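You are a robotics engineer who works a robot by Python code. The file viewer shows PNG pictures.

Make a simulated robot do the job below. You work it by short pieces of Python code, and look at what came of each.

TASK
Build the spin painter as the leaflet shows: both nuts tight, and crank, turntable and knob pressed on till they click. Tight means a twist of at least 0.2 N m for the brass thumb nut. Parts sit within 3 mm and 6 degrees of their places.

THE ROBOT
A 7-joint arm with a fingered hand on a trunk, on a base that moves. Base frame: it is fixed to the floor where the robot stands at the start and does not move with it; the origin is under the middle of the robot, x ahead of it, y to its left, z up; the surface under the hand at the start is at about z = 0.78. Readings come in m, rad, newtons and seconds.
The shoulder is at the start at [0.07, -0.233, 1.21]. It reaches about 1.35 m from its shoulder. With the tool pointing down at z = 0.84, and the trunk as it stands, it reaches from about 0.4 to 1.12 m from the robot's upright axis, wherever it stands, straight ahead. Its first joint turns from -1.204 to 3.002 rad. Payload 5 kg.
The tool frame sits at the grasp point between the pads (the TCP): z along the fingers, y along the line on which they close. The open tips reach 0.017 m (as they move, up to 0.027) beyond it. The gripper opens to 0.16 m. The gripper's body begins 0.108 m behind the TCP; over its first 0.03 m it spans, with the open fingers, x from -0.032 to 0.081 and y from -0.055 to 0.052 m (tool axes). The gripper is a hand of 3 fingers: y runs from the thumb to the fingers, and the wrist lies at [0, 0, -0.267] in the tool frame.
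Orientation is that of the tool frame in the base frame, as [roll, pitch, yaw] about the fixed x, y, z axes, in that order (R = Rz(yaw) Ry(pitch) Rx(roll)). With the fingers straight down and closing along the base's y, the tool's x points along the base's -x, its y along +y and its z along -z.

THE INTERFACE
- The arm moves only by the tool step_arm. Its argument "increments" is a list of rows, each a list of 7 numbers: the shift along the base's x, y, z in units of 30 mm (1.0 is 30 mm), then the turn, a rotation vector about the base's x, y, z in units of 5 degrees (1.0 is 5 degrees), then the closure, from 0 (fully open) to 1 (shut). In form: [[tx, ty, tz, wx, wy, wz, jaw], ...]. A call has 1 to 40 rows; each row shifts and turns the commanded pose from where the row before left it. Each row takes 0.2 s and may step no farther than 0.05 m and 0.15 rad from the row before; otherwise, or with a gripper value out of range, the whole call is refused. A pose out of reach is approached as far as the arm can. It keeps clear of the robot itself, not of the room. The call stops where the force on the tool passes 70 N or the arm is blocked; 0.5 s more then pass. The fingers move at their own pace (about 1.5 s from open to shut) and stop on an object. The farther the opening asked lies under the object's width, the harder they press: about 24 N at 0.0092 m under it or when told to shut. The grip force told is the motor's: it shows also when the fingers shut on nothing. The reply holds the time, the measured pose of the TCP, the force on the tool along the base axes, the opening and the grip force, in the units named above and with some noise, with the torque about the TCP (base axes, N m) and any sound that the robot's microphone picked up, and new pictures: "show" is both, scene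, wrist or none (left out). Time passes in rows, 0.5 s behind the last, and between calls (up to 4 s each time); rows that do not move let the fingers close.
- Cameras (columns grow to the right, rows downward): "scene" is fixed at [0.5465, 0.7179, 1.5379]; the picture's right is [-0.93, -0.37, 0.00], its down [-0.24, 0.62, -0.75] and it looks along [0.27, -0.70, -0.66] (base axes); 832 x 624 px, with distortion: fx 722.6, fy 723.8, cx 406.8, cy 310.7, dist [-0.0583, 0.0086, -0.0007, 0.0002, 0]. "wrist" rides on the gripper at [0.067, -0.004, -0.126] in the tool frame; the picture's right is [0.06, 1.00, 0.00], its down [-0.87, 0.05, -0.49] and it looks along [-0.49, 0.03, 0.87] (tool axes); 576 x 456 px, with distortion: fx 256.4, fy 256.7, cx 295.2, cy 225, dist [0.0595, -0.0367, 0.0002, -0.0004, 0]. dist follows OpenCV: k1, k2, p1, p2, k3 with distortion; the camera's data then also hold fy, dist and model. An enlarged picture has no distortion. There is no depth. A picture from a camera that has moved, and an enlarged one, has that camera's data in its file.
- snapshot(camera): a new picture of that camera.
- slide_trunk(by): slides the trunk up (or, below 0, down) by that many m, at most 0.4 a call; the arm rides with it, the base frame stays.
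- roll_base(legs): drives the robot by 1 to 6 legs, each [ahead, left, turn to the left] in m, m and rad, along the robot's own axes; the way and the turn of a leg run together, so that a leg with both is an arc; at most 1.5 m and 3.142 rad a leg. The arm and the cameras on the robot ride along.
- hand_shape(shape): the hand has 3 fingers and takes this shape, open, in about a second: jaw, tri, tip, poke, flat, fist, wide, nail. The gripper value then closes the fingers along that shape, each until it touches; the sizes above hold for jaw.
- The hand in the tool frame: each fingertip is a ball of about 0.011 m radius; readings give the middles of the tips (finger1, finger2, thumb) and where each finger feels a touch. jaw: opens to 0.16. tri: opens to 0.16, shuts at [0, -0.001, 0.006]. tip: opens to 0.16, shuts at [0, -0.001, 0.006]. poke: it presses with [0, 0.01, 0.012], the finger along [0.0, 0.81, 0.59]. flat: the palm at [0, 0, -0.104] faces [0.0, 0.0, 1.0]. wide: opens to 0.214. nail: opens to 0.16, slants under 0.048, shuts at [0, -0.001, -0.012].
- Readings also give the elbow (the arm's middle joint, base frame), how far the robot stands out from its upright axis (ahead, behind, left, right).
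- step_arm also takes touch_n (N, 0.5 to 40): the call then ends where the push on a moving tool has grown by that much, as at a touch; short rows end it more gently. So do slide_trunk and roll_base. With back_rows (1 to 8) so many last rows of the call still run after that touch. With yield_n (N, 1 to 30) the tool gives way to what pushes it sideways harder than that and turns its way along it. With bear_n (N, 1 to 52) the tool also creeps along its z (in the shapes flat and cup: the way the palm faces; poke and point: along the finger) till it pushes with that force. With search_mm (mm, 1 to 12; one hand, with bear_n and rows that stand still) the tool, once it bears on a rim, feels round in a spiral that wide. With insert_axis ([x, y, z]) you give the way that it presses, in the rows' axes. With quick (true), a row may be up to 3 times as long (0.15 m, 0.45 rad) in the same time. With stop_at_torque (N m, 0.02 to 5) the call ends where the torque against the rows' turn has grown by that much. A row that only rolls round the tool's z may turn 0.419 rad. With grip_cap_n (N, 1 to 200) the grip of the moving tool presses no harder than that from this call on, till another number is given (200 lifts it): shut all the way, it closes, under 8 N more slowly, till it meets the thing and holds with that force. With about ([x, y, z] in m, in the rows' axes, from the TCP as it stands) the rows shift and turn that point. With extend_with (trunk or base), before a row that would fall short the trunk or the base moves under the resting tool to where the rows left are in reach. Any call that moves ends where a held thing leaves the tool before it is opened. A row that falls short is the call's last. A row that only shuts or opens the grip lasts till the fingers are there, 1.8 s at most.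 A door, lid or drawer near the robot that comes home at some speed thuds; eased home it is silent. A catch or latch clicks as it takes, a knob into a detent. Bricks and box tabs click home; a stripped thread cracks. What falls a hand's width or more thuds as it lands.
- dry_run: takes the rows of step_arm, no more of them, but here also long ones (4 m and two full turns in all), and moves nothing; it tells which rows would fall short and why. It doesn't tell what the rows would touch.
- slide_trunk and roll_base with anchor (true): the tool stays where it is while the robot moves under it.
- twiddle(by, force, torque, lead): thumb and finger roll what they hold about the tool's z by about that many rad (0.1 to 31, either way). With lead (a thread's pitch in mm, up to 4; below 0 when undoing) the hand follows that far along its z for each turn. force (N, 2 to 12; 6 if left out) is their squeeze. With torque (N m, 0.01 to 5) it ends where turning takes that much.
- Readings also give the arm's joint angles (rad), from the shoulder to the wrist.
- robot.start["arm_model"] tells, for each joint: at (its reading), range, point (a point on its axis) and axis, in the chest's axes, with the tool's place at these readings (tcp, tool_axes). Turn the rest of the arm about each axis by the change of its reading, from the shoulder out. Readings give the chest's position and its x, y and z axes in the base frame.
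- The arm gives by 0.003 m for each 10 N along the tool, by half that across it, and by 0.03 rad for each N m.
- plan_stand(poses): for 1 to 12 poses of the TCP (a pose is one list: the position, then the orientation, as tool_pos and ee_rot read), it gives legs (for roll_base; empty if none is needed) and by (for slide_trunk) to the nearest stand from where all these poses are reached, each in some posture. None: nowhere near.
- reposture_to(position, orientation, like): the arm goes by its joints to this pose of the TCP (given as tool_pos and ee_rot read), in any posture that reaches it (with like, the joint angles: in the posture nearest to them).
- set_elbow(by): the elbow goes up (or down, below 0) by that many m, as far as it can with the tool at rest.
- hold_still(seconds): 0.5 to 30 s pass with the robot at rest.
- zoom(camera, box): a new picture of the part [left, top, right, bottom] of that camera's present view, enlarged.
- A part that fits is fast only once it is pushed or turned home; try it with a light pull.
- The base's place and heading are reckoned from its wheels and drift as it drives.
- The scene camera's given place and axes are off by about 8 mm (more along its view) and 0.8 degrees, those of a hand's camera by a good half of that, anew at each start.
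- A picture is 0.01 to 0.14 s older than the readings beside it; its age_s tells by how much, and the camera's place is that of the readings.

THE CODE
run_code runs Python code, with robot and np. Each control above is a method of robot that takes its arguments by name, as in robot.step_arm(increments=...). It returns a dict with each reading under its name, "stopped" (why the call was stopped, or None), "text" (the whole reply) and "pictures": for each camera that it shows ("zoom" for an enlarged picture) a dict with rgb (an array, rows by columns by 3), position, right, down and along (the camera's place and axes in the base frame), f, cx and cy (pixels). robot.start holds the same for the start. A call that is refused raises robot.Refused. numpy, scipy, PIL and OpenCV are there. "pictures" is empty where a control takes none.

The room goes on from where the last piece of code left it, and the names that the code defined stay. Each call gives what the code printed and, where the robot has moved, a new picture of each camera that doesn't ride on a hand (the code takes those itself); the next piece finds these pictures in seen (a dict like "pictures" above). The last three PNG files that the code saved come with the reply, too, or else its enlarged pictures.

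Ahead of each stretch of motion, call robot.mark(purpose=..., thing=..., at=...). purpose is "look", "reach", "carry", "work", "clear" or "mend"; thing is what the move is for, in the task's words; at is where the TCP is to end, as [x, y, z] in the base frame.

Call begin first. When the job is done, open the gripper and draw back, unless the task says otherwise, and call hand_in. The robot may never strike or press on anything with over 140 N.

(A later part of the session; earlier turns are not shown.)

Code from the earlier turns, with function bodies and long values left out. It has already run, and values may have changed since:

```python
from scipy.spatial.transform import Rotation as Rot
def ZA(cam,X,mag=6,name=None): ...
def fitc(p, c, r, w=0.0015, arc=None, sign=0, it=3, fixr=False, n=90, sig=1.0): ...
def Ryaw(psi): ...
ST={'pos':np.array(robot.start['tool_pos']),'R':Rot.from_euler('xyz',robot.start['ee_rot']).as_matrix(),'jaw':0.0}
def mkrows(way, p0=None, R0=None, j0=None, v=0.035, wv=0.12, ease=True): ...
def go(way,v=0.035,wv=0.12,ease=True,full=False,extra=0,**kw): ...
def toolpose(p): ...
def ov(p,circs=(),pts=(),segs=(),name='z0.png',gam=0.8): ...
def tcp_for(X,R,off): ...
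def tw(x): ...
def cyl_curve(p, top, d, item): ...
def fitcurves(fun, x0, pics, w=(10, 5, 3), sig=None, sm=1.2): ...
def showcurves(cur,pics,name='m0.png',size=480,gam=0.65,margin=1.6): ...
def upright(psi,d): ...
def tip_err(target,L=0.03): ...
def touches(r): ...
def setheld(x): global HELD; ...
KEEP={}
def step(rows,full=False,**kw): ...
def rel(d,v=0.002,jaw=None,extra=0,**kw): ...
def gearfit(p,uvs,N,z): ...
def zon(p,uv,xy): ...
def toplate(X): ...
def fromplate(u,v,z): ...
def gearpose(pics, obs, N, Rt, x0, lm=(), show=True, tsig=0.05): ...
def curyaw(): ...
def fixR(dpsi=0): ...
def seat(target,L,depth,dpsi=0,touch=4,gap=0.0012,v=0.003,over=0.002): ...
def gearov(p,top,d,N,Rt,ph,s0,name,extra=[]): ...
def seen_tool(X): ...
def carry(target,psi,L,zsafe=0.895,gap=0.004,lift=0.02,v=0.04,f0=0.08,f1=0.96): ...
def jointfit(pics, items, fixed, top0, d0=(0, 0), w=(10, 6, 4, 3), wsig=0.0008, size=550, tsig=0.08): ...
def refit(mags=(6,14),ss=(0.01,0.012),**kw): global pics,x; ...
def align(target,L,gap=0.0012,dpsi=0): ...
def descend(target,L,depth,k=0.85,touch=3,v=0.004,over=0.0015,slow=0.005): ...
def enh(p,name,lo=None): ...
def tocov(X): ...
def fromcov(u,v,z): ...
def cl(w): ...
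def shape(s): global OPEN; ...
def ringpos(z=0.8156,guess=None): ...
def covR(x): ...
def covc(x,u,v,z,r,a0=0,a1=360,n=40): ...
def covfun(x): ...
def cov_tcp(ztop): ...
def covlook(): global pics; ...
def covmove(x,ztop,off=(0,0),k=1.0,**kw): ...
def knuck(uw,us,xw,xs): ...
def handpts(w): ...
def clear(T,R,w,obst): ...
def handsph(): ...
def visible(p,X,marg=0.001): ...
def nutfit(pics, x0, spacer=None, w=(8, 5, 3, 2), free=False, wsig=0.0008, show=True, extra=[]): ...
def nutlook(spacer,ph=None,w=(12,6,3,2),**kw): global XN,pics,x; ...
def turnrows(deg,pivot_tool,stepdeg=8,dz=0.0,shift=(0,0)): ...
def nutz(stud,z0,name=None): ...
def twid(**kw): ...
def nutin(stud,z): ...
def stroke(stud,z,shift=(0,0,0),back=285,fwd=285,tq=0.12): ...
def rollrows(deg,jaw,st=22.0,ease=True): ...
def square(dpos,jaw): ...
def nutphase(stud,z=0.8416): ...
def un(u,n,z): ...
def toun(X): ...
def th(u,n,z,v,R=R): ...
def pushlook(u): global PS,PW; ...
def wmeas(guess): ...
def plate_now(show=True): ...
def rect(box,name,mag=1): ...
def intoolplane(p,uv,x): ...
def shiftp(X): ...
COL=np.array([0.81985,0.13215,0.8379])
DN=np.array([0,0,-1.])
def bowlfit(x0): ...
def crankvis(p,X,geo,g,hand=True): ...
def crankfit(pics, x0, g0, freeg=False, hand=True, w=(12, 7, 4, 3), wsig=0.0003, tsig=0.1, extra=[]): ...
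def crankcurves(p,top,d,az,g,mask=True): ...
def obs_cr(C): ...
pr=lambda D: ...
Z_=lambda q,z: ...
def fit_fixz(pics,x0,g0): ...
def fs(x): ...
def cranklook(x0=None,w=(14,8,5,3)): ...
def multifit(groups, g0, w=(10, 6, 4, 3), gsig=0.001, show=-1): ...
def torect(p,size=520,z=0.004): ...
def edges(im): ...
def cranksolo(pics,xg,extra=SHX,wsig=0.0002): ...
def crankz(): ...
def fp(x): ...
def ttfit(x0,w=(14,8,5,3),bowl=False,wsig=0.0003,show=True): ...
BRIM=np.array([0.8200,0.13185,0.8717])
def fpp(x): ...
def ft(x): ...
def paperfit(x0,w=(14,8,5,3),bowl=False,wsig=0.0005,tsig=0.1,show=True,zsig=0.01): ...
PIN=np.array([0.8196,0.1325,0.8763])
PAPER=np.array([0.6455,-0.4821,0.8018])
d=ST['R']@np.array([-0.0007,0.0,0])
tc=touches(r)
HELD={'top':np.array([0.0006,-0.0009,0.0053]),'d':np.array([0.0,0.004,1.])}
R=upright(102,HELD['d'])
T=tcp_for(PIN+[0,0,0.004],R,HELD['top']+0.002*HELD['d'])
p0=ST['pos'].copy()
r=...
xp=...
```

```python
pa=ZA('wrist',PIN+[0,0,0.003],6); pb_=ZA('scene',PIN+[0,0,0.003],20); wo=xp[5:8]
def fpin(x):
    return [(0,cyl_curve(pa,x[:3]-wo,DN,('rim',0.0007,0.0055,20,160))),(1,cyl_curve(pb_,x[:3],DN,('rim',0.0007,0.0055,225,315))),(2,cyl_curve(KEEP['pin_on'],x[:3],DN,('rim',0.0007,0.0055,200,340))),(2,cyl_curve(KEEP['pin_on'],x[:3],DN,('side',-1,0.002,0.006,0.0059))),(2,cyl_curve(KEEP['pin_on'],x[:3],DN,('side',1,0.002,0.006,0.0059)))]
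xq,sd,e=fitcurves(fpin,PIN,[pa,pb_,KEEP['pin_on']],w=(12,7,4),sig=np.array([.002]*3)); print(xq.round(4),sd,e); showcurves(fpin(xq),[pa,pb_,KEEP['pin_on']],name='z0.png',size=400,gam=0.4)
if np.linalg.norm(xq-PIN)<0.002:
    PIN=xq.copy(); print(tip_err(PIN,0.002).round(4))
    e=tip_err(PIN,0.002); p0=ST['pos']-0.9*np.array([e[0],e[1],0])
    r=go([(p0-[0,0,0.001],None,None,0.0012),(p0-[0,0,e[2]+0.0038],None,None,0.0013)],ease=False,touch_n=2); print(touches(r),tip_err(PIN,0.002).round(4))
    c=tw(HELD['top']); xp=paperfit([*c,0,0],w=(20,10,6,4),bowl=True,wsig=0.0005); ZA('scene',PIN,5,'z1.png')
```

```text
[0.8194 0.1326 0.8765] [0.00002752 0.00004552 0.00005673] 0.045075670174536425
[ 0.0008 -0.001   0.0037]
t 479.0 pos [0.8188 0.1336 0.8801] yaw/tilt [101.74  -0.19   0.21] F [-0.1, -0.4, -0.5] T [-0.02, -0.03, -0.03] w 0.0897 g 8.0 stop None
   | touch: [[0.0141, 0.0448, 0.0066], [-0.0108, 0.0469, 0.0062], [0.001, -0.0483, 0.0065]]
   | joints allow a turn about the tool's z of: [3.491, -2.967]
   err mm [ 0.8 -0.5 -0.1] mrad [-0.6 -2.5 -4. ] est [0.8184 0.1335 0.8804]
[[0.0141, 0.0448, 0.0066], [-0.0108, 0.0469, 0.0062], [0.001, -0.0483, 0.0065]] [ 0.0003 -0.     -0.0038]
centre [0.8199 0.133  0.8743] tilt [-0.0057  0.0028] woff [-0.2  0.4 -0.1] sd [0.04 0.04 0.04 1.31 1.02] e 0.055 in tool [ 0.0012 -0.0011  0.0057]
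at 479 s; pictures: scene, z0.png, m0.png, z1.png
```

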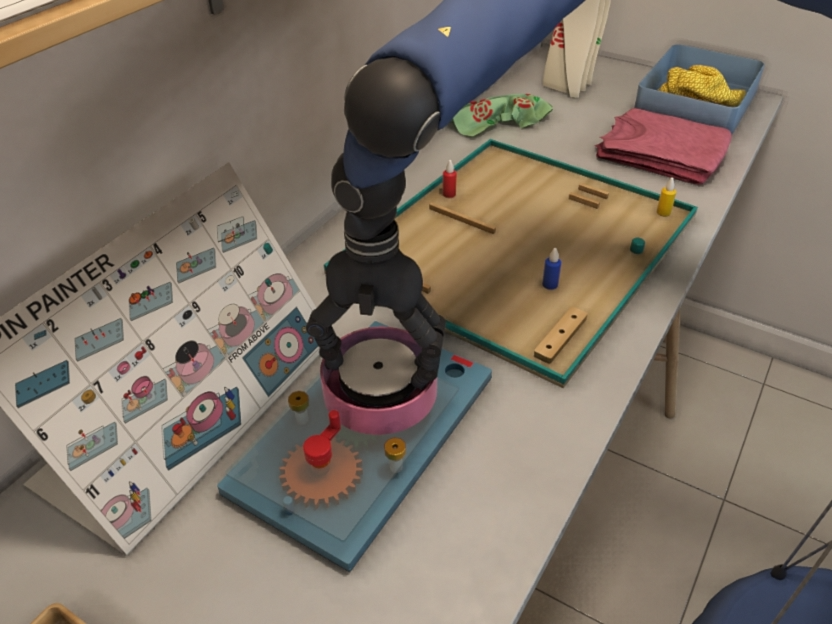

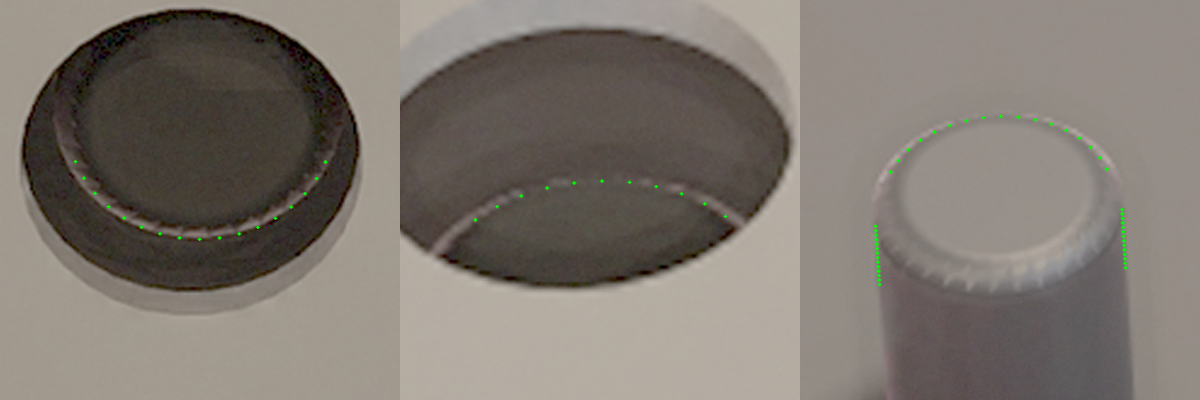

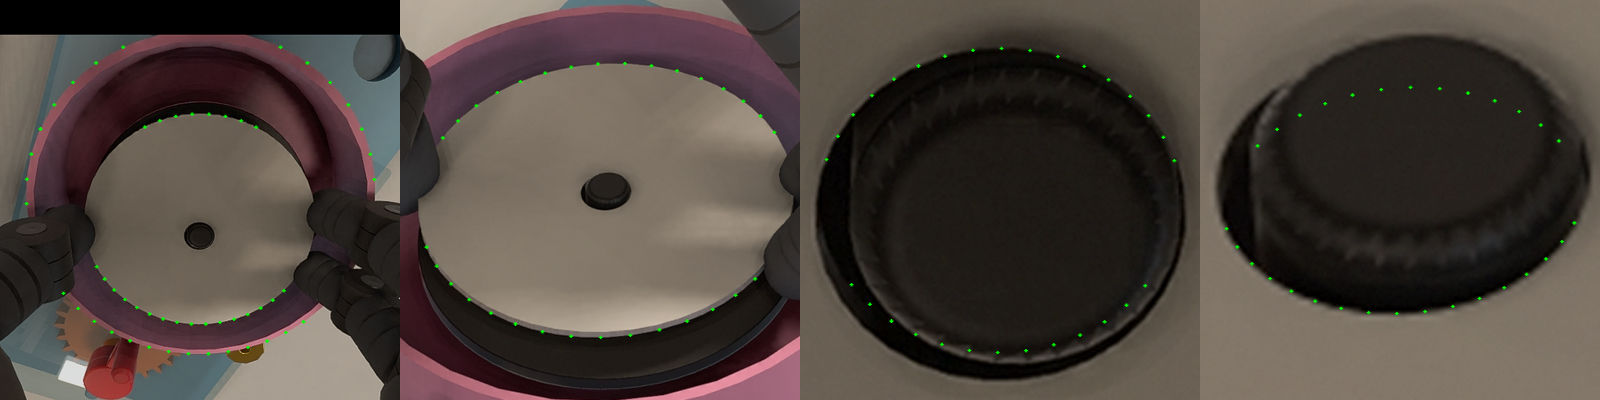

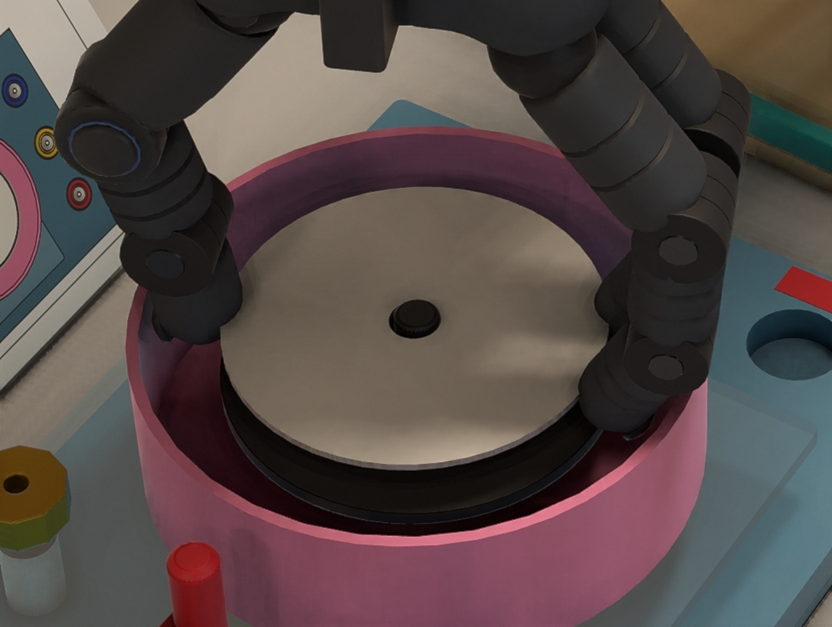

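```python
robot.mark(purpose='clear',thing='white paper disc',at=[float(v) for v in ST['pos']+[0,0,0.03]])
r=step([[0,0,0.001/0.03,0,0,0,1.0],[0,0,0,0,0,0,cl(0.0965)],[0,0,0,0,0,0,cl(0.0965)]]); print(touches(r),r['fingertips'])
ov(ZA('scene',PIN,5),[(np.r_[PIN[:2],0.8602],0.05),(BRIM,0.075)],name='z1.png'); ZA('wrist',PIN,1.5,'z2.png')
```

```text
t 480.9 pos [0.8181 0.1327 0.883 ] yaw/tilt [101.64  -0.28   0.27] F [0.6, -0.2, -0.4] T [-0.05, 0.0, -0.02] w 0.0965 g 0.1 stop None
   | mean force: [0.71, -0.16, 0.41]
   | touch: [-, [-0.0162, 0.0691, 0.0083], -]
   | joints allow a turn about the tool's z of: [3.491, -2.967]
   err mm [ 0.2 -0.9  1. ] mrad [ 0.3 -4.1 -5.8] est [0.8184 0.1334 0.8817]
[None, [-0.0162, 0.0691, 0.0083], None] [[0.0147, 0.0579, 0.0073], [-0.0153, 0.0594, 0.006], [0.0001, -0.06, 0.005]]
at 481 s; pictures: scene, z1.png, z2.png
```

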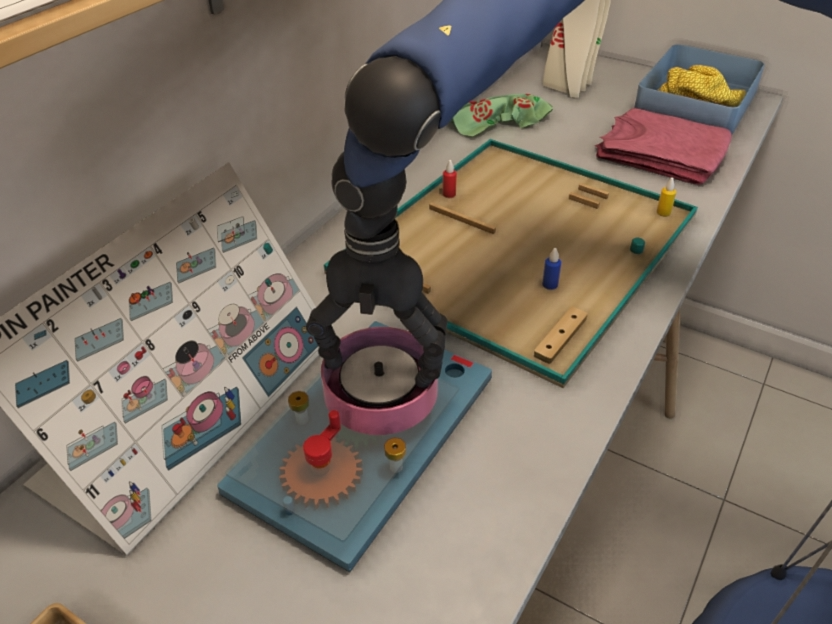

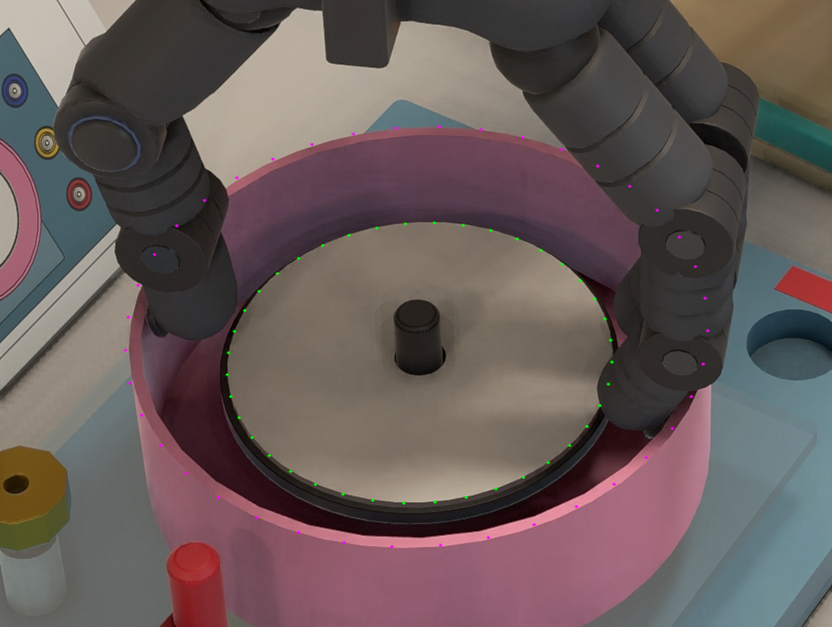

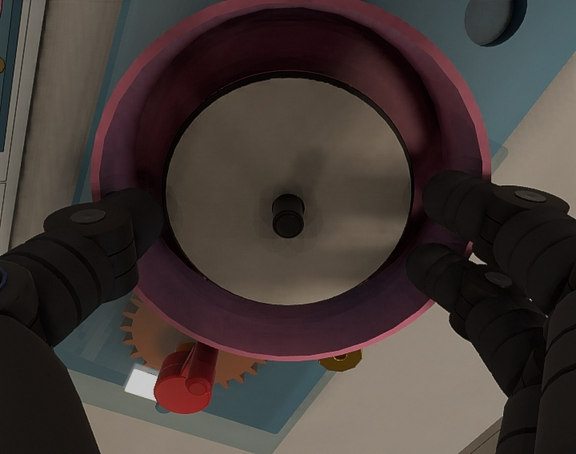

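```python
KN=np.array([0.5427,-0.3495,0.807])
pks=ZA('scene',KN-[0,0,0.008],22); KEEP['knob_s']=pks
def knobcurves(p,top,d,g,hand=True):
    # g: radius, height, shoulder depth, flat radius
    out=[cyl_curve(p,top,d,('side',-1,0.004,g[1]-0.002,g[0])),cyl_curve(p,top,d,('side',1,0.004,g[1]-0.002,g[0]))]
    if p['cam']=='scene': out+=[cyl_curve(p,top,d,('rim',g[1],g[0],25,155)),cyl_curve(p,top,d,('rim',g[2]/2,(g[0]+g[3])/2+0.0002,215,325))]
    else: out+=[cyl_curve(p,top,d,('rim',g[1],g[0],-155,-25)),cyl_curve(p,top,d,('rim',g[2]*0.8,g[0]-0.0002,15,165))]
    return out
GK=np.array([0.0114,0.0195,0.002,0.0095])
def fk(x): return [(0,X) for X in knobcurves(pks,x[:3],DN,np.r_[x[3:5],GK[2:]])]
xk,sd,e=fitcurves(lambda x:fk(np.r_[x[:2],0.7875+x[3],x[2],x[3]]),[*KN[:2],0.0114,0.0195],[pks],w=(15,8,5,3)); print(xk.round(4),e)
KN=np.r_[xk[:2],0.7875+xk[3]]; GK[:2]=xk[2:4]; showcurves(fk(np.r_[KN,GK[:2]]),[pks],name='z0.png',size=500)
Rk=Ryaw(140); GKN=tcp_for(np.r_[KN[:2],0.8085],Rk,[0,0.002,0]); p0=ST['pos'].copy()
pr(clear(GKN,Rk,0.026,{'wall':('b',un(-0.007,-0.0035,0)[:2],un(0.5,0.002,0)[:2],0.0035,0.799),'knob':('c',KN,0.0114,0.807)}))
step([[0,0,0,0,0,0,cl(0.085)]])
robot.mark(purpose='reach',thing='teal knob',at=[float(v) for v in GKN])
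r=go([(p0+[0,0,0.016],None,cl(0.06),0.012),(p0+[-0.012,-0.02,0.032],Ryaw(103),cl(0.027),0.024),(np.r_[(p0+0.65*(GKN-p0))[:2],0.905],Ryaw(128),cl(0.027)),(np.r_[(p0+0.96*(GKN-p0))[:2],0.868],Rk,None,0.035),(GKN+[0,0,0.036],Rk,None,0.02),(GKN+[0,0,0.021],Rk,None,0.011)],v=0.045,extra=1)
print(r['fingertips'])
pw=ZA('wrist',KN-[0,0,0.008],4.5)
def fw(x): return [(0,X) for X in knobcurves(pw,np.r_[x[:2],KN[2]],DN,GK)]
xw,sd,e=fitcurves(fw,KN[:2],[pw],w=(25,14,8,4)); print(xw,e,seen_tool(np.r_[xw,KN[2]]).round(4)); showcurves(fw(xw),[pw],name='z1.png',size=500,margin=2.5)
```

```text
[ 0.5427 -0.3495  0.0114  0.0201] 0.04183218670859782
{'wall': (3.6, 2), 'knob': (3.3, 0)}
t 482.3 pos [0.8181 0.1327 0.8828] yaw/tilt [101.64  -0.29   0.26] F [0.2, -0.3, -0.1] T [-0.02, 0.01, -0.03] w 0.0846 g 0.0 stop None
   | mean force: [-0.04, -0.15, 0.32]
   | joints allow a turn about the tool's z of: [3.491, -2.967]
   err mm [ 0.2 -1.   0.8] mrad [ 0.3 -4.4 -5.7] est [0.8184 0.1333 0.8818]
t 486.5 pos [ 0.5421 -0.3477  0.8284] yaw/tilt [140.47   0.23  -0.19] F [-0.3, -0.6, 0.0] T [-0.01, 0.0, 0.01] w 0.0289 g 0.0 stop None
   | joints allow a turn about the tool's z of: [4.189, -1.745]
   err mm [-1.3 -0.5 -0.6] mrad [-1.6  1.   3.5] est [ 0.543  -0.3477  0.8288]
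[[0.015, 0.024, 0.0061], [-0.015, 0.0251, 0.0054], [0.0, -0.0265, 0.0033]]
[ 0.54204879 -0.34947095] 0.1309003667744696 [0.0011 0.0012 0.0208]
at 486 s; pictures: scene, z0.png, z1.png
```

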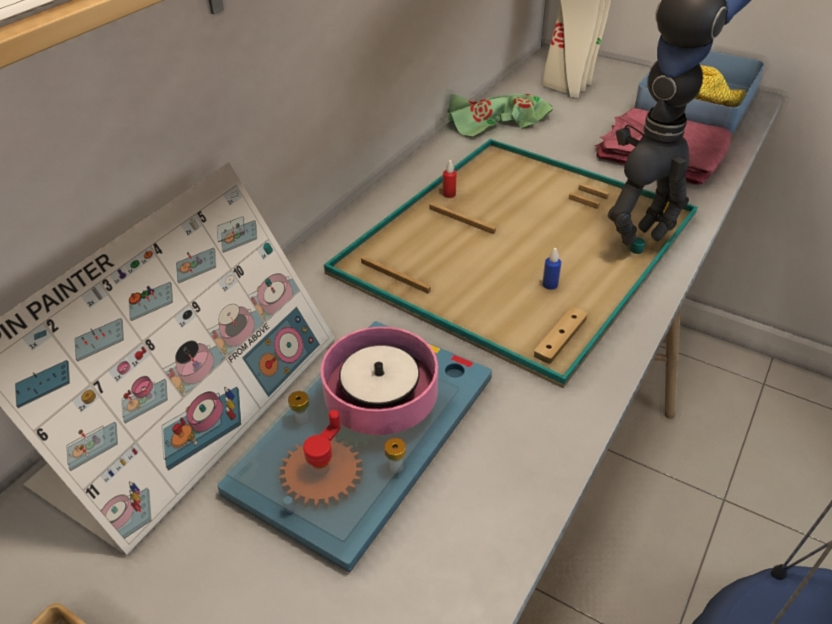

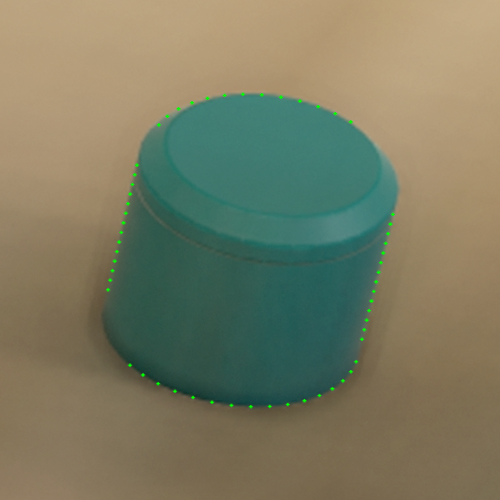

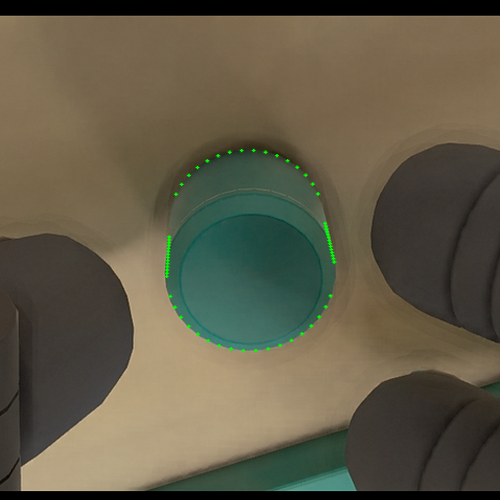

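```python
d=ST['R']@np.array([0.0011,-0.0006,0]); p0=ST['pos']+[d[0],d[1],0]
r=go([(p0-[0,0,0.004],Rk,None,0.004),(np.r_[p0[:2],0.812],None,None,0.005),(np.r_[p0[:2],0.8082],None,None,0.003)],ease=False,touch_n=2); print(touches(r))
r=step([[0,0,0,0,0,0,1.0]],grip_cap_n=18); tc=touches(r); print(r['fingertips'])
def knobfit(x0,w=(14,8,5,3),bowl=False,wsig=0.0005,zsig=0.01,tsig=0.1):
    c=np.array(x0[:3])-[0,0,0.008]; pics=[ZA('wrist',c,5),ZA('scene',c,18)]+([ZA('wrist',c,1.5)] if bowl else [])
    def curves(x):
        d=np.array([x[3],x[4],-1.]); d/=np.linalg.norm(d); wo=x[5:8]; out=[]
        for i in (0,1):
            top=x[:3]-(wo if i==0 else 0); out+=[(i,X) for X in knobcurves(pics[i],top,d,GK)]
            out+=[(i,cyl_curve(pics[i],top,d,('rim',0.0,GK[3],*((0,355) if i==0 else (10,170)))))]
        if bowl: out+=[(2,cyl_curve(pics[2],BRIM-wo,DN,('rim',0,0.075,-170,-10))),(2,cyl_curve(pics[2],BRIM-wo,DN,('rim',0,0.075,10,170)))]
        return out
    x=np.r_[x0[:5],0,0,0]; sel=[]
    for j,(i,X) in enumerate(curves(x)):
        idx=np.where(visible(pics[i],X,0.0006))[0]
        for seg in np.split(idx,np.where(np.diff(idx)>1)[0]+1):
            if len(seg)>=3: sel.append((j,seg))
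    def f(x):
        C=curves(x); return [(C[j][0],C[j][1][s]) for j,s in sel]
    x,sd,e=fitcurves(f,x,pics,w=w,sig=np.array([.01,.01,zsig,tsig,tsig,wsig,wsig,wsig])); tp,tR=toolpose(pics[0])
    print('top',x[:3].round(4),'tilt',x[3:5].round(4),'woff',(x[5:]*1e3).round(1),'sd',(sd[:5]*1e3).round(2),'e',round(e,3),'in tool',(tR.T@(x[:3]-x[5:]-tp)).round(4))
    showcurves(f(x),pics,size=480,margin=1.5,gam=0.6); return x
GK[1]=0.0198; GK[3]=0.0094
xk=knobfit([*tw([0,0.003,0])[:2],0.8073,0,0],w=(25,14,8,4),zsig=0.0003); xk=knobfit(xk,zsig=0.0003)
```

```text
t 488.0 pos [ 0.5443 -0.3473  0.8083] yaw/tilt [139.99   0.12   0.07] F [-0.2, 0.4, 0.7] T [-0.02, 0.0, 0.0] w 0.0289 g 0.0 stop None
   | joints allow a turn about the tool's z of: [4.189, -1.745]
   err mm [-0.5 -0.1 -1. ] mrad [-0.   1.5  0.5] est [ 0.5443 -0.3478  0.808 ]
[None, None, None]
t 489.5 pos [ 0.544  -0.3477  0.8079] yaw/tilt [140.01   0.13  -0.02] F [1.0, -0.1, -0.2] T [0.01, -0.03, 0.03] w 0.0129 g 12.9 stop None
   | mean force: [0.0, 0.14, 0.22]
   | touch: [[0.0086, 0.0095, 0.0033], [-0.0093, 0.0108, 0.0039], [-0.0011, -0.0068, 0.0014]]
   | joints allow a turn about the tool's z of: [4.189, -1.745]
   err mm [-0.9 -0.6 -1.3] mrad [-1.5  1.6  0.7] est [ 0.5442 -0.3479  0.8077]
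[[0.0144, 0.0155, 0.0062], [-0.015, 0.0159, 0.0058], [-0.0001, -0.016, 0.0044]]
top [ 0.5407 -0.3506  0.8085] tilt [0.0464 0.0329] woff [-0.4  0.2 -1.1] sd [0.06 0.61 0.42 2.99 4.25] e 0.047 in tool [-0.0003  0.0042 -0.0017]
top [ 0.5407 -0.3505  0.8086] tilt [0.0453 0.0311] woff [-0.4  0.3 -0.9] sd [0.06 0.39 0.27 2.84 4.38] e 0.049 in tool [-0.0003  0.0042 -0.0016]
at 490 s; pictures: scene, m0.png
```

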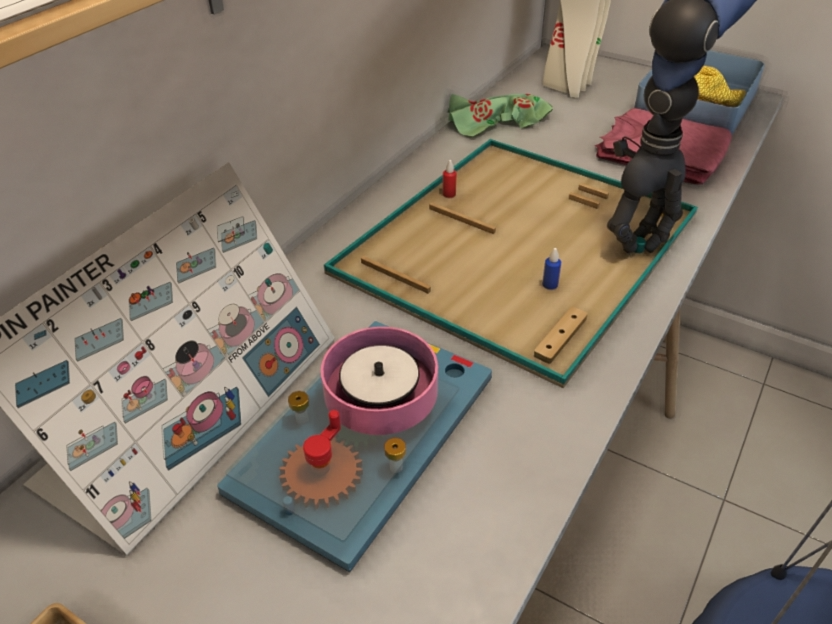

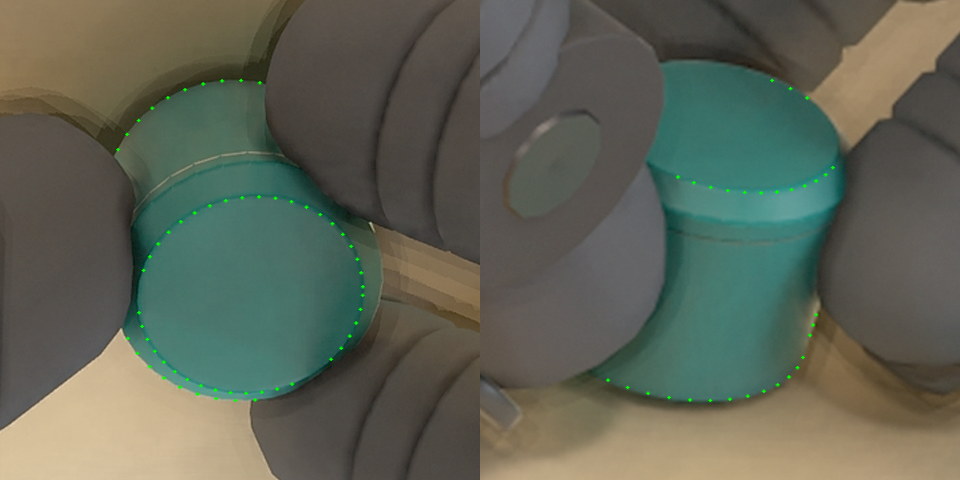

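```python
pbw=ZA('scene',COL+[0,0,0.02],5.5); co_,ro_,eo_,_=fitc(pbw,BRIM,0.075,0.002,arc=[(-150,-10)],fixr=True); cr,rr,er,_=fitc(pbw,BRIM,0.0718,0.0015); print(co_,cr,rr); BRIM=(co_+cr)/2
ppn=ZA('scene',[0.8205,0.1319,0.868],24); KEEP['pin_on2']=ppn
def fpin2(x):
    X=np.r_[x,0.8765]; return [(0,cyl_curve(ppn,X,DN,('rim',0.0007,0.0055,200,340))),(0,cyl_curve(ppn,X,DN,('side',-1,0.002,0.012,0.0059))),(0,cyl_curve(ppn,X,DN,('side',1,0.002,0.012,0.0059)))]
xq,sd,e=fitcurves(fpin2,PIN[:2],[ppn],w=(12,7,4)); print('pin',xq.round(4),e); PIN=np.r_[xq,0.8765]
setheld(xk); LK=0.0198
robot.mark(purpose='carry',thing='teal knob',at=[float(PIN[0]),float(PIN[1]),0.881])
R=upright(112,HELD['d']); T=tcp_for(PIN+[0,0,0.004],R,HELD['top']+LK*HELD['d']); p0=ST['pos'].copy()
r=go([(p0+[0,0,0.015],None,None,0.01),(p0+[0.006,0.01,0.055],Ryaw(139),None,0.024),(p0+[0.035,0.06,0.095],Ryaw(135),None,0.034),(np.r_[(p0+0.9*(T-p0))[:2],0.922],R),(T+[-0.002,-0.003,0.014],R,None,0.02),(T,R,None,0.008)],v=0.042,extra=1)
print(touches(r))
if not r['stopped']:
    c=tw(HELD['top']); xk=knobfit([*c,0,0],w=(25,14,8,5),bowl=True); xk=knobfit(xk,bowl=True); setheld(xk); print(tip_err(PIN,LK).round(4))
ZA('scene',PIN+[0,0,0.005],10,'z1.png')
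```

```text
[0.81899277 0.13172544 0.8717    ] [0.81902311 0.13172215 0.8717    ] 0.07176698862103233
pin [0.8195 0.1325] 0.030903605939551184
held [-0.001   0.0042 -0.0009] [ 0.016 -0.053  0.998]
t 494.2 pos [0.825  0.1323 0.899 ] yaw/tilt [111.94   3.09  -0.07] F [0.6, 0.2, -0.1] T [0.0, 0.0, -0.01] w 0.0121 g 12.9 stop None
   | touch: [[0.0091, 0.0085, 0.0041], [-0.0098, 0.0104, 0.0038], [0.0002, -0.008, 0.0037]]
   | joints allow a turn about the tool's z of: [3.665, -2.618]
   err mm [ 0.5 -1.3 -1. ] mrad [ 3.7 -0.5 -0.5] est [0.8246 0.1326 0.8989]
[[0.0091, 0.0085, 0.0041], [-0.0098, 0.0104, 0.0038], [0.0002, -0.008, 0.0037]]
top [0.821  0.1313 0.8996] tilt [0.009  0.0106] woff [-0.4 -0.1 -0.7] sd [0.05 0.05 0.06 3.71 3.79] e 0.072 in tool [-0.0005  0.0037 -0.0011]
top [0.821  0.1312 0.8995] tilt [0.0092 0.0129] woff [-0.4 -0.2 -0.8] sd [0.05 0.06 0.07 4.42 3.69] e 0.061 in tool [-0.0004  0.0037 -0.0012]
held [-0.      0.0038 -0.0004] [ 0.009 -0.065  0.998]
[ 0.0017 -0.0011  0.0032]
at 494 s; pictures: scene, m0.png, z1.png
```

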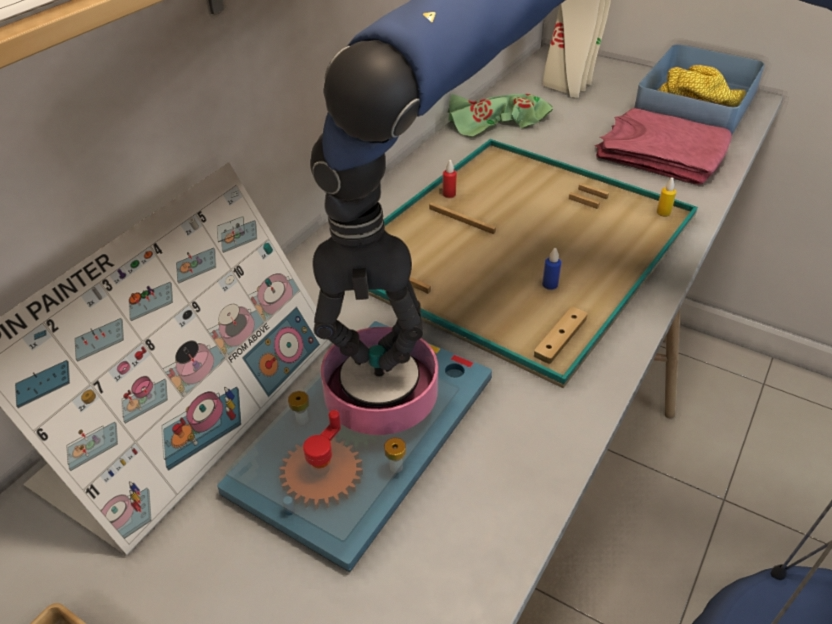

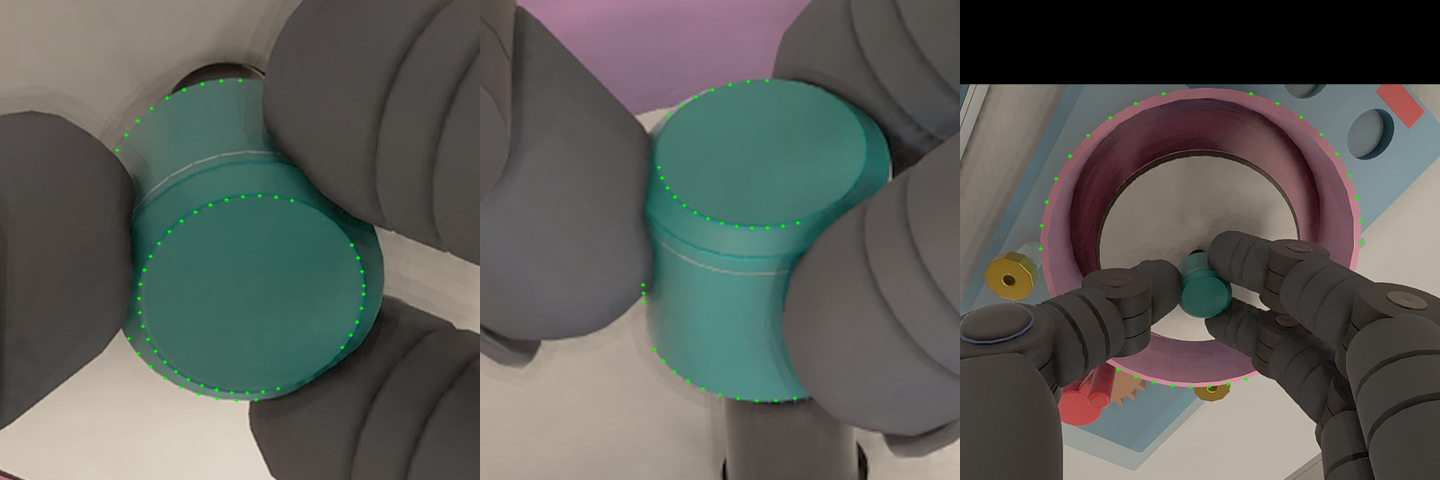

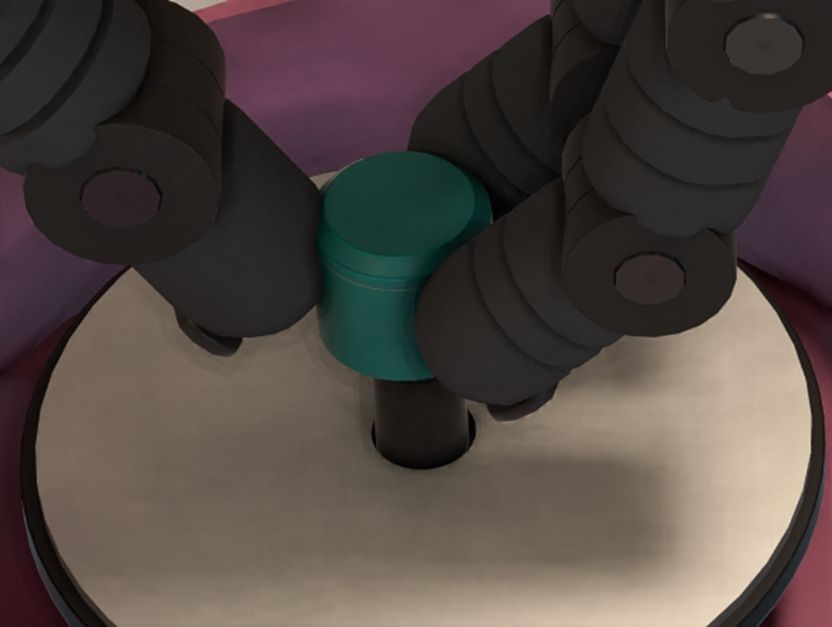

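```python
r=align(PIN,LK,gap=0.0012)
c=tw(HELD['top']); xk=knobfit([*c,0,0],w=(18,10,6,4),bowl=True); xk=knobfit(xk,bowl=True); setheld(xk); print(tip_err(PIN,LK).round(4))
```

```text
t 495.1 pos [0.8218 0.1351 0.8969] yaw/tilt [111.85   3.56  -1.05] F [0.3, -0.3, 0.1] T [-0.03, -0.01, -0.04] w 0.0121 g 12.3 stop None
   | touch: [[0.009, 0.0083, 0.0044], [-0.0083, 0.0101, 0.0044], [-0.0003, -0.0081, 0.0032]]
   | joints allow a turn about the tool's z of: [3.665, -2.618]
   err mm [-0.8  0.1 -1. ] mrad [-0.7 -1.6 -2.2] est [0.8228 0.1343 0.8969]
top [0.8187 0.1338 0.8977] tilt [-0.0045 -0.0026] woff [ 0.5 -0.5 -0.4] sd [0.06 0.06 0.07 6.46 4.06] e 0.087 in tool [-0.0007  0.0037 -0.0009]
top [0.8187 0.1338 0.8976] tilt [-0.0038 -0.0043] woff [ 0.5 -0.5 -0.5] sd [0.05 0.05 0.05 4.87 3.91] e 0.075 in tool [-0.0006  0.0037 -0.001 ]
held [-0.0011  0.004  -0.0005] [ 0.011 -0.06   0.998]
[-0.0009  0.0012  0.0013]
at 495 s; pictures: scene, m0.png
```

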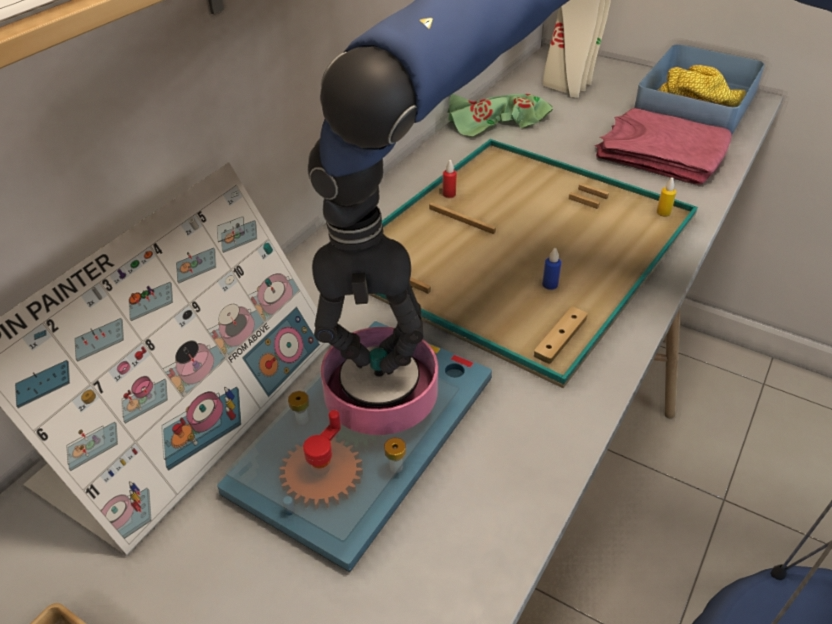

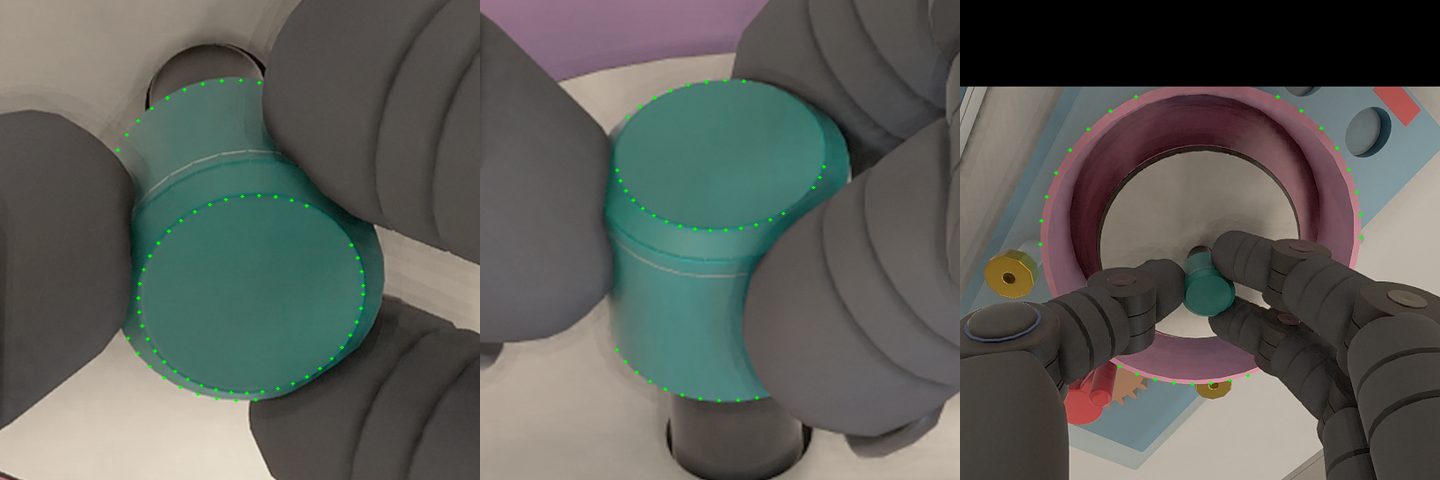

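```python
e=tip_err(PIN,LK); p0=ST['pos']-0.72*np.array([e[0],e[1],0])
r=go([(p0-[0,0,0.0002],None,None,0.0007),(p0-[0,0,e[2]+0.003],None,None,0.0012),(p0-[0,0,e[2]+0.0185],None,None,0.0022)],ease=False,touch_n=4); print(touches(r),tip_err(PIN,LK).round(4))
c=tw(HELD['top']); xk=knobfit([*c,0,0],w=(18,10,6,4),bowl=True); xk=knobfit(xk,bowl=True)
ZA('scene',PIN+[0,0,-0.005],10,'z1.png')
```

```text
t 498.4 pos [0.8227 0.1353 0.8795] yaw/tilt [111.84   3.5   -0.97] F [0.6, -0.6, 1.3] T [0.01, -0.04, -0.01] w 0.0122 g 14.2 stop stopped in row 13: the force on the tool changed by as much as was asked; the commanded pose now lies on the row's line, as far along as the tool got
   | touch: [[0.0085, 0.008, 0.004], [-0.0098, 0.0104, 0.0033], [-0.0003, -0.0076, 0.0041]]
   | joints allow a turn about the tool's z of: [3.665, -2.618]
   | stopped in row 13: the force on the tool changed by as much as was asked; the commanded pose now lies on the row's line, as far along as the tool got
[[0.0085, 0.008, 0.004], [-0.0098, 0.0104, 0.0033], [-0.0003, -0.0076, 0.0041]] [-0.0011  0.0024 -0.0158]
top [0.8191 0.1329 0.8815] tilt [ 0.0123 -0.007 ] woff [ 0.2 -1.6  0.6] sd [0.05 0.04 0.05 3.47 3.62] e 0.06 in tool [-0.0006  0.004  -0.0012]
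top [0.8192 0.1329 0.8816] tilt [ 0.0069 -0.0088] woff [ 0.3 -1.5  0.4] sd [0.05 0.05 0.05 4.37 4.41] e 0.074 in tool [-0.0005  0.0039 -0.0015]
at 498 s; pictures: scene, m0.png, z1.png
```

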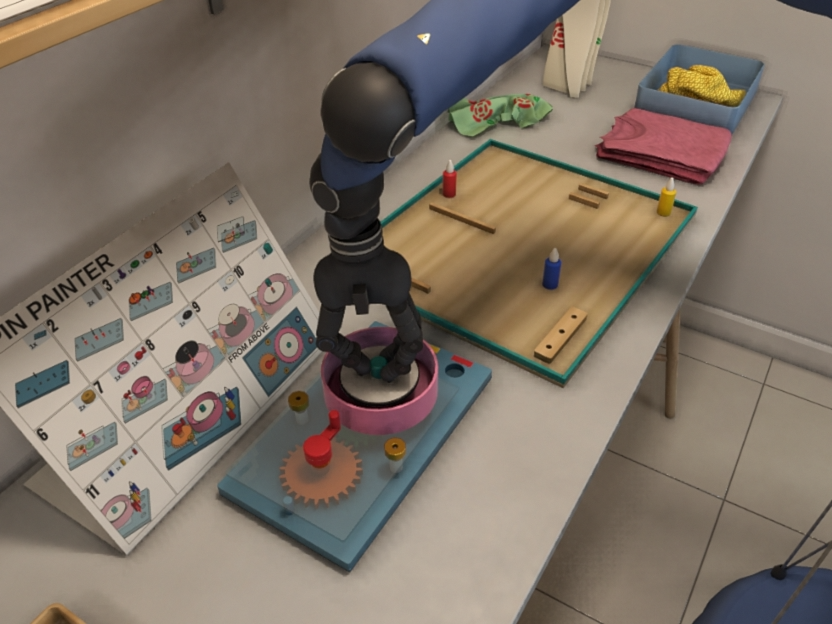

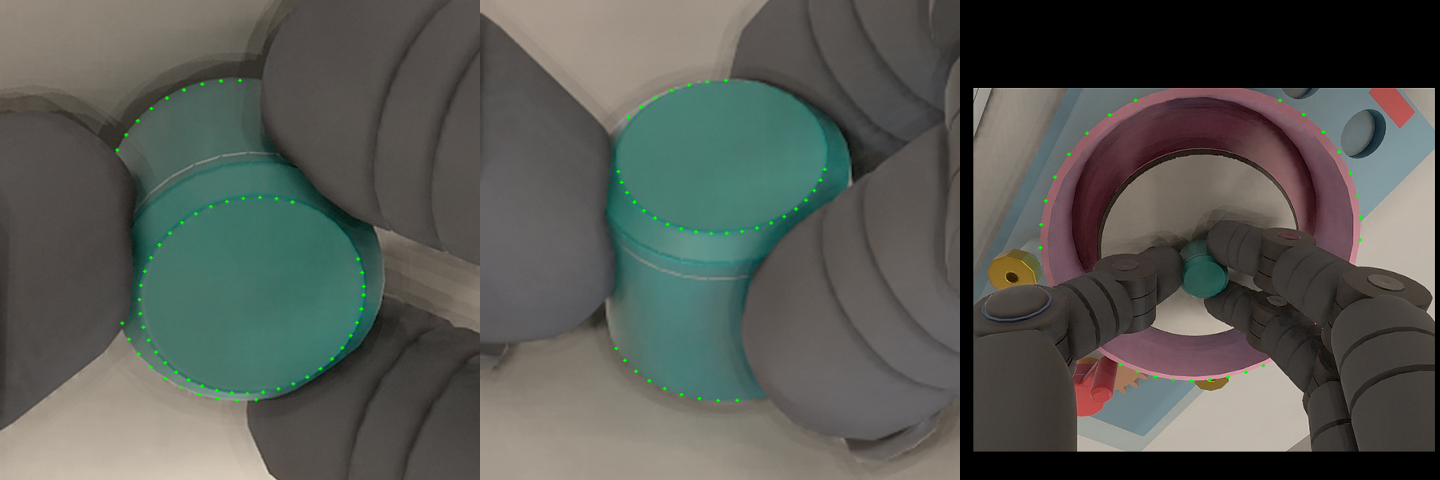

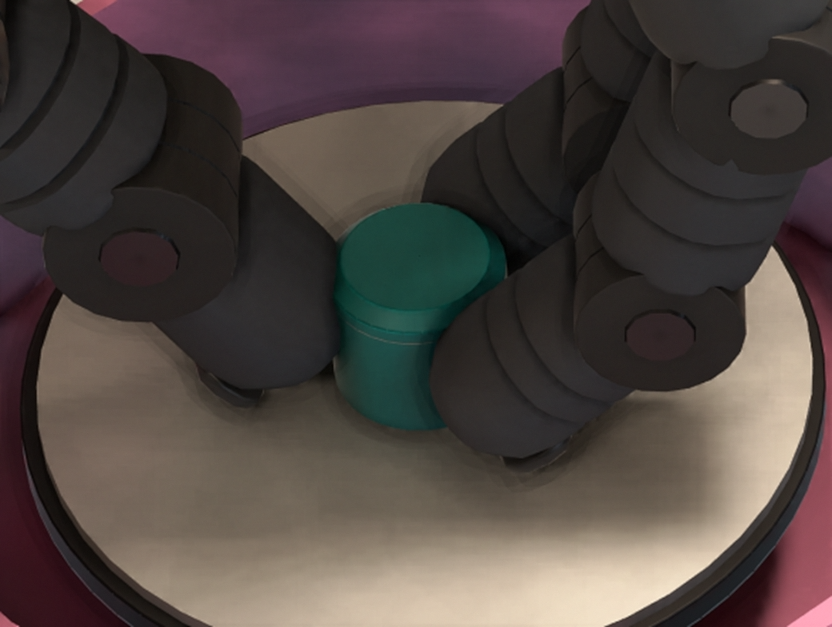

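```python
KT=xk[:3].copy(); true_tcp=KT-ST['R']@np.array([-0.0005,0.0039,-0.0013]); R2=Ryaw(112); want=tcp_for(KT,R2,[0,0.0035,0.0028]); d=want-true_tcp; print(d)
robot.mark(purpose='work',thing='teal knob: press it on till it clicks',at=[float(v) for v in want-[0,0,0.0015]])
j=cl(0.024)
rows=[[0,0,0,0,0,0,j]]+mkrows([(ST['pos']+d,R2,j)],j0=j,v=0.002,wv=0.03,ease=False)+[[0,0,0,0,0,0,1.0]]
r=step(rows,grip_cap_n=14); print(touches(r),r['fingertips'])
xk=knobfit([*KT,0,0],w=(18,10,6,4),bowl=True); xk=knobfit(xk,bowl=True)
```

```text
[-0.00047464  0.0003507   0.00434622]
t 501.9 pos [0.8225 0.1345 0.8847] yaw/tilt [112.36   0.16  -0.07] F [0.4, 0.7, -1.2] T [0.04, -0.01, 0.0] w 0.0116 g 11.1 stop None
   | touch: [[0.0094, 0.0108, 0.005], [-0.0088, 0.0106, 0.0059], [-0.0005, -0.007, 0.0047]]
   | joints allow a turn about the tool's z of: [3.665, -2.793]
   err mm [ 0.5 -1.7  0.1] mrad [-1.2  2.9  6.2] est [0.8222 0.1353 0.8842]
[[0.0094, 0.0108, 0.005], [-0.0088, 0.0106, 0.0059], [-0.0005, -0.007, 0.0047]] [[0.015, 0.0168, 0.0063], [-0.0146, 0.0175, 0.0062], [-0.0005, -0.0159, 0.0056]]
top [0.8182 0.1326 0.8818] tilt [0.0545 0.0052] woff [ 0.2  0.  -0.6] sd [0.06 0.05 0.06 4.31 4.22] e 0.074 in tool [0.0001 0.005  0.0023]
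top [0.8182 0.1326 0.8818] tilt [0.0517 0.0064] woff [ 0.2  0.1 -0.7] sd [0.05 0.06 0.07 4.39 4.66] e 0.065 in tool [0.0001 0.005  0.0022]
at 502 s; pictures: scene, m0.png
```

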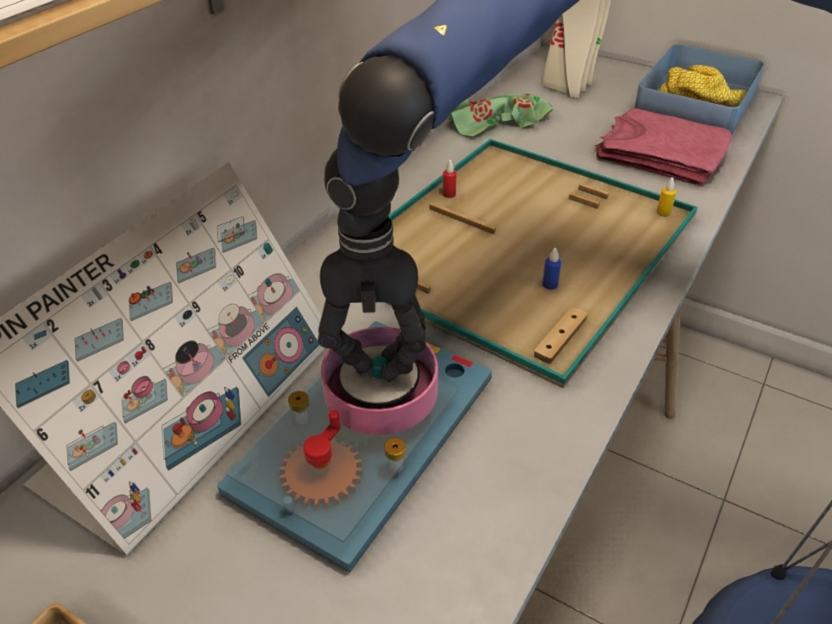

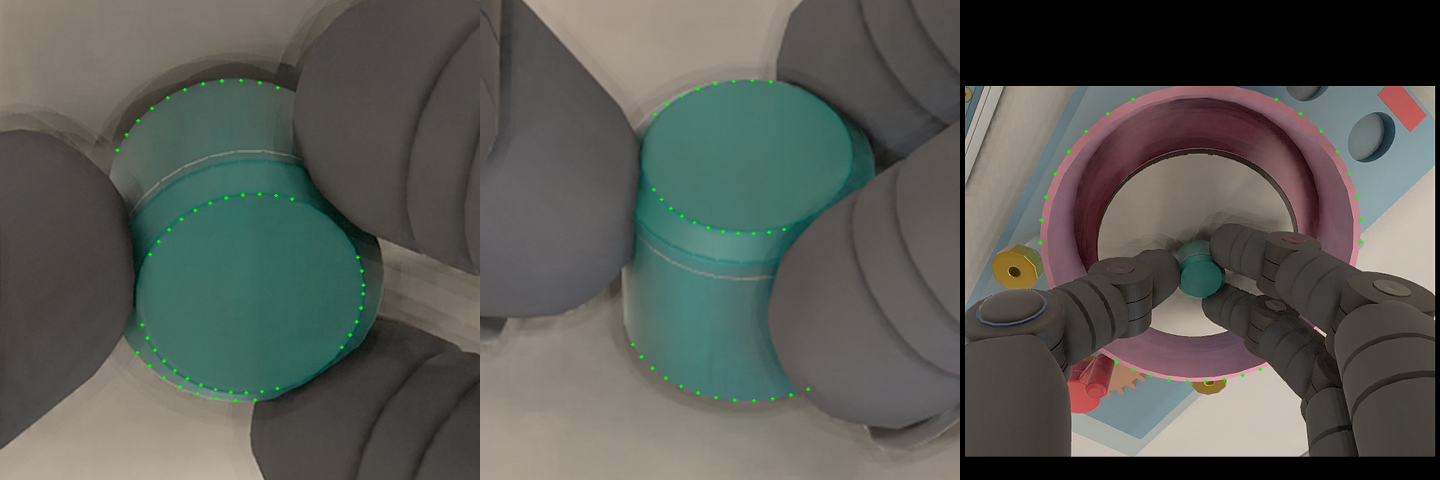

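```python
setheld(xk); v=ST['R']@HELD['d']; ax=np.cross(v,[0,0,-1.])*0.7; R2=Rot.from_rotvec(ax).as_matrix()@ST['R']
b=tw(HELD['top']+LK*HELD['d']); T=tcp_for(b,R2,HELD['top']+LK*HELD['d'])
rows=mkrows([(T-[0,0,0.001],R2,1.0)],v=0.0007,wv=0.013,ease=False)+[[0,0,-0.0008/0.03,0,0,0,1.0]]*10
r=step(rows,touch_n=12); print(touches(r),r['fingertips'])
xk=knobfit([*PIN[:2],0.8805,0.01,0],w=(18,10,6,4),bowl=True); xk=knobfit(xk,bowl=True)
```

```text
held [0.0011 0.0048 0.0024] [ 0.014 -0.051  0.999]
t 505.1 pos [0.8246 0.1348 0.8804] yaw/tilt [112.34   2.36  -0.11] F [0.7, 0.5, 3.0] T [0.02, 0.0, -0.02] w 0.014 g 14.1 stop stopped in row 13: the force on the tool changed by as much as was asked; the commanded pose now lies on the row's line, as far along as the tool got
   | touch: [[0.0091, 0.011, 0.0028], [-0.0099, 0.0097, 0.0047], [0.0002, -0.0066, 0.0028]]
   | joints allow a turn about the tool's z of: [3.665, -2.618]
   | heard: snap
   | stopped in row 13: the force on the tool changed by as much as was asked; the commanded pose now lies on the row's line, as far along as the tool got
[[0.0091, 0.011, 0.0028], [-0.0099, 0.0097, 0.0047], [0.0002, -0.0066, 0.0028]] [[0.0157, 0.0154, 0.0051], [-0.0151, 0.0159, 0.0048], [-0.0002, -0.0159, 0.003]]
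top [0.8194 0.1324 0.8805] tilt [0.0139 0.0049] woff [-0.8 -0.6 -0.2] sd [0.06 0.05 0.06 4.85 4.34] e 0.075 in tool [ 0.      0.0047 -0.0001]
top [0.8194 0.1324 0.8805] tilt [0.0154 0.001 ] woff [-0.8 -0.6 -0.2] sd [0.05 0.05 0.06 3.7  4.22] e 0.066 in tool [-0.      0.0047 -0.0001]
at 505 s; pictures: scene, m0.png
```

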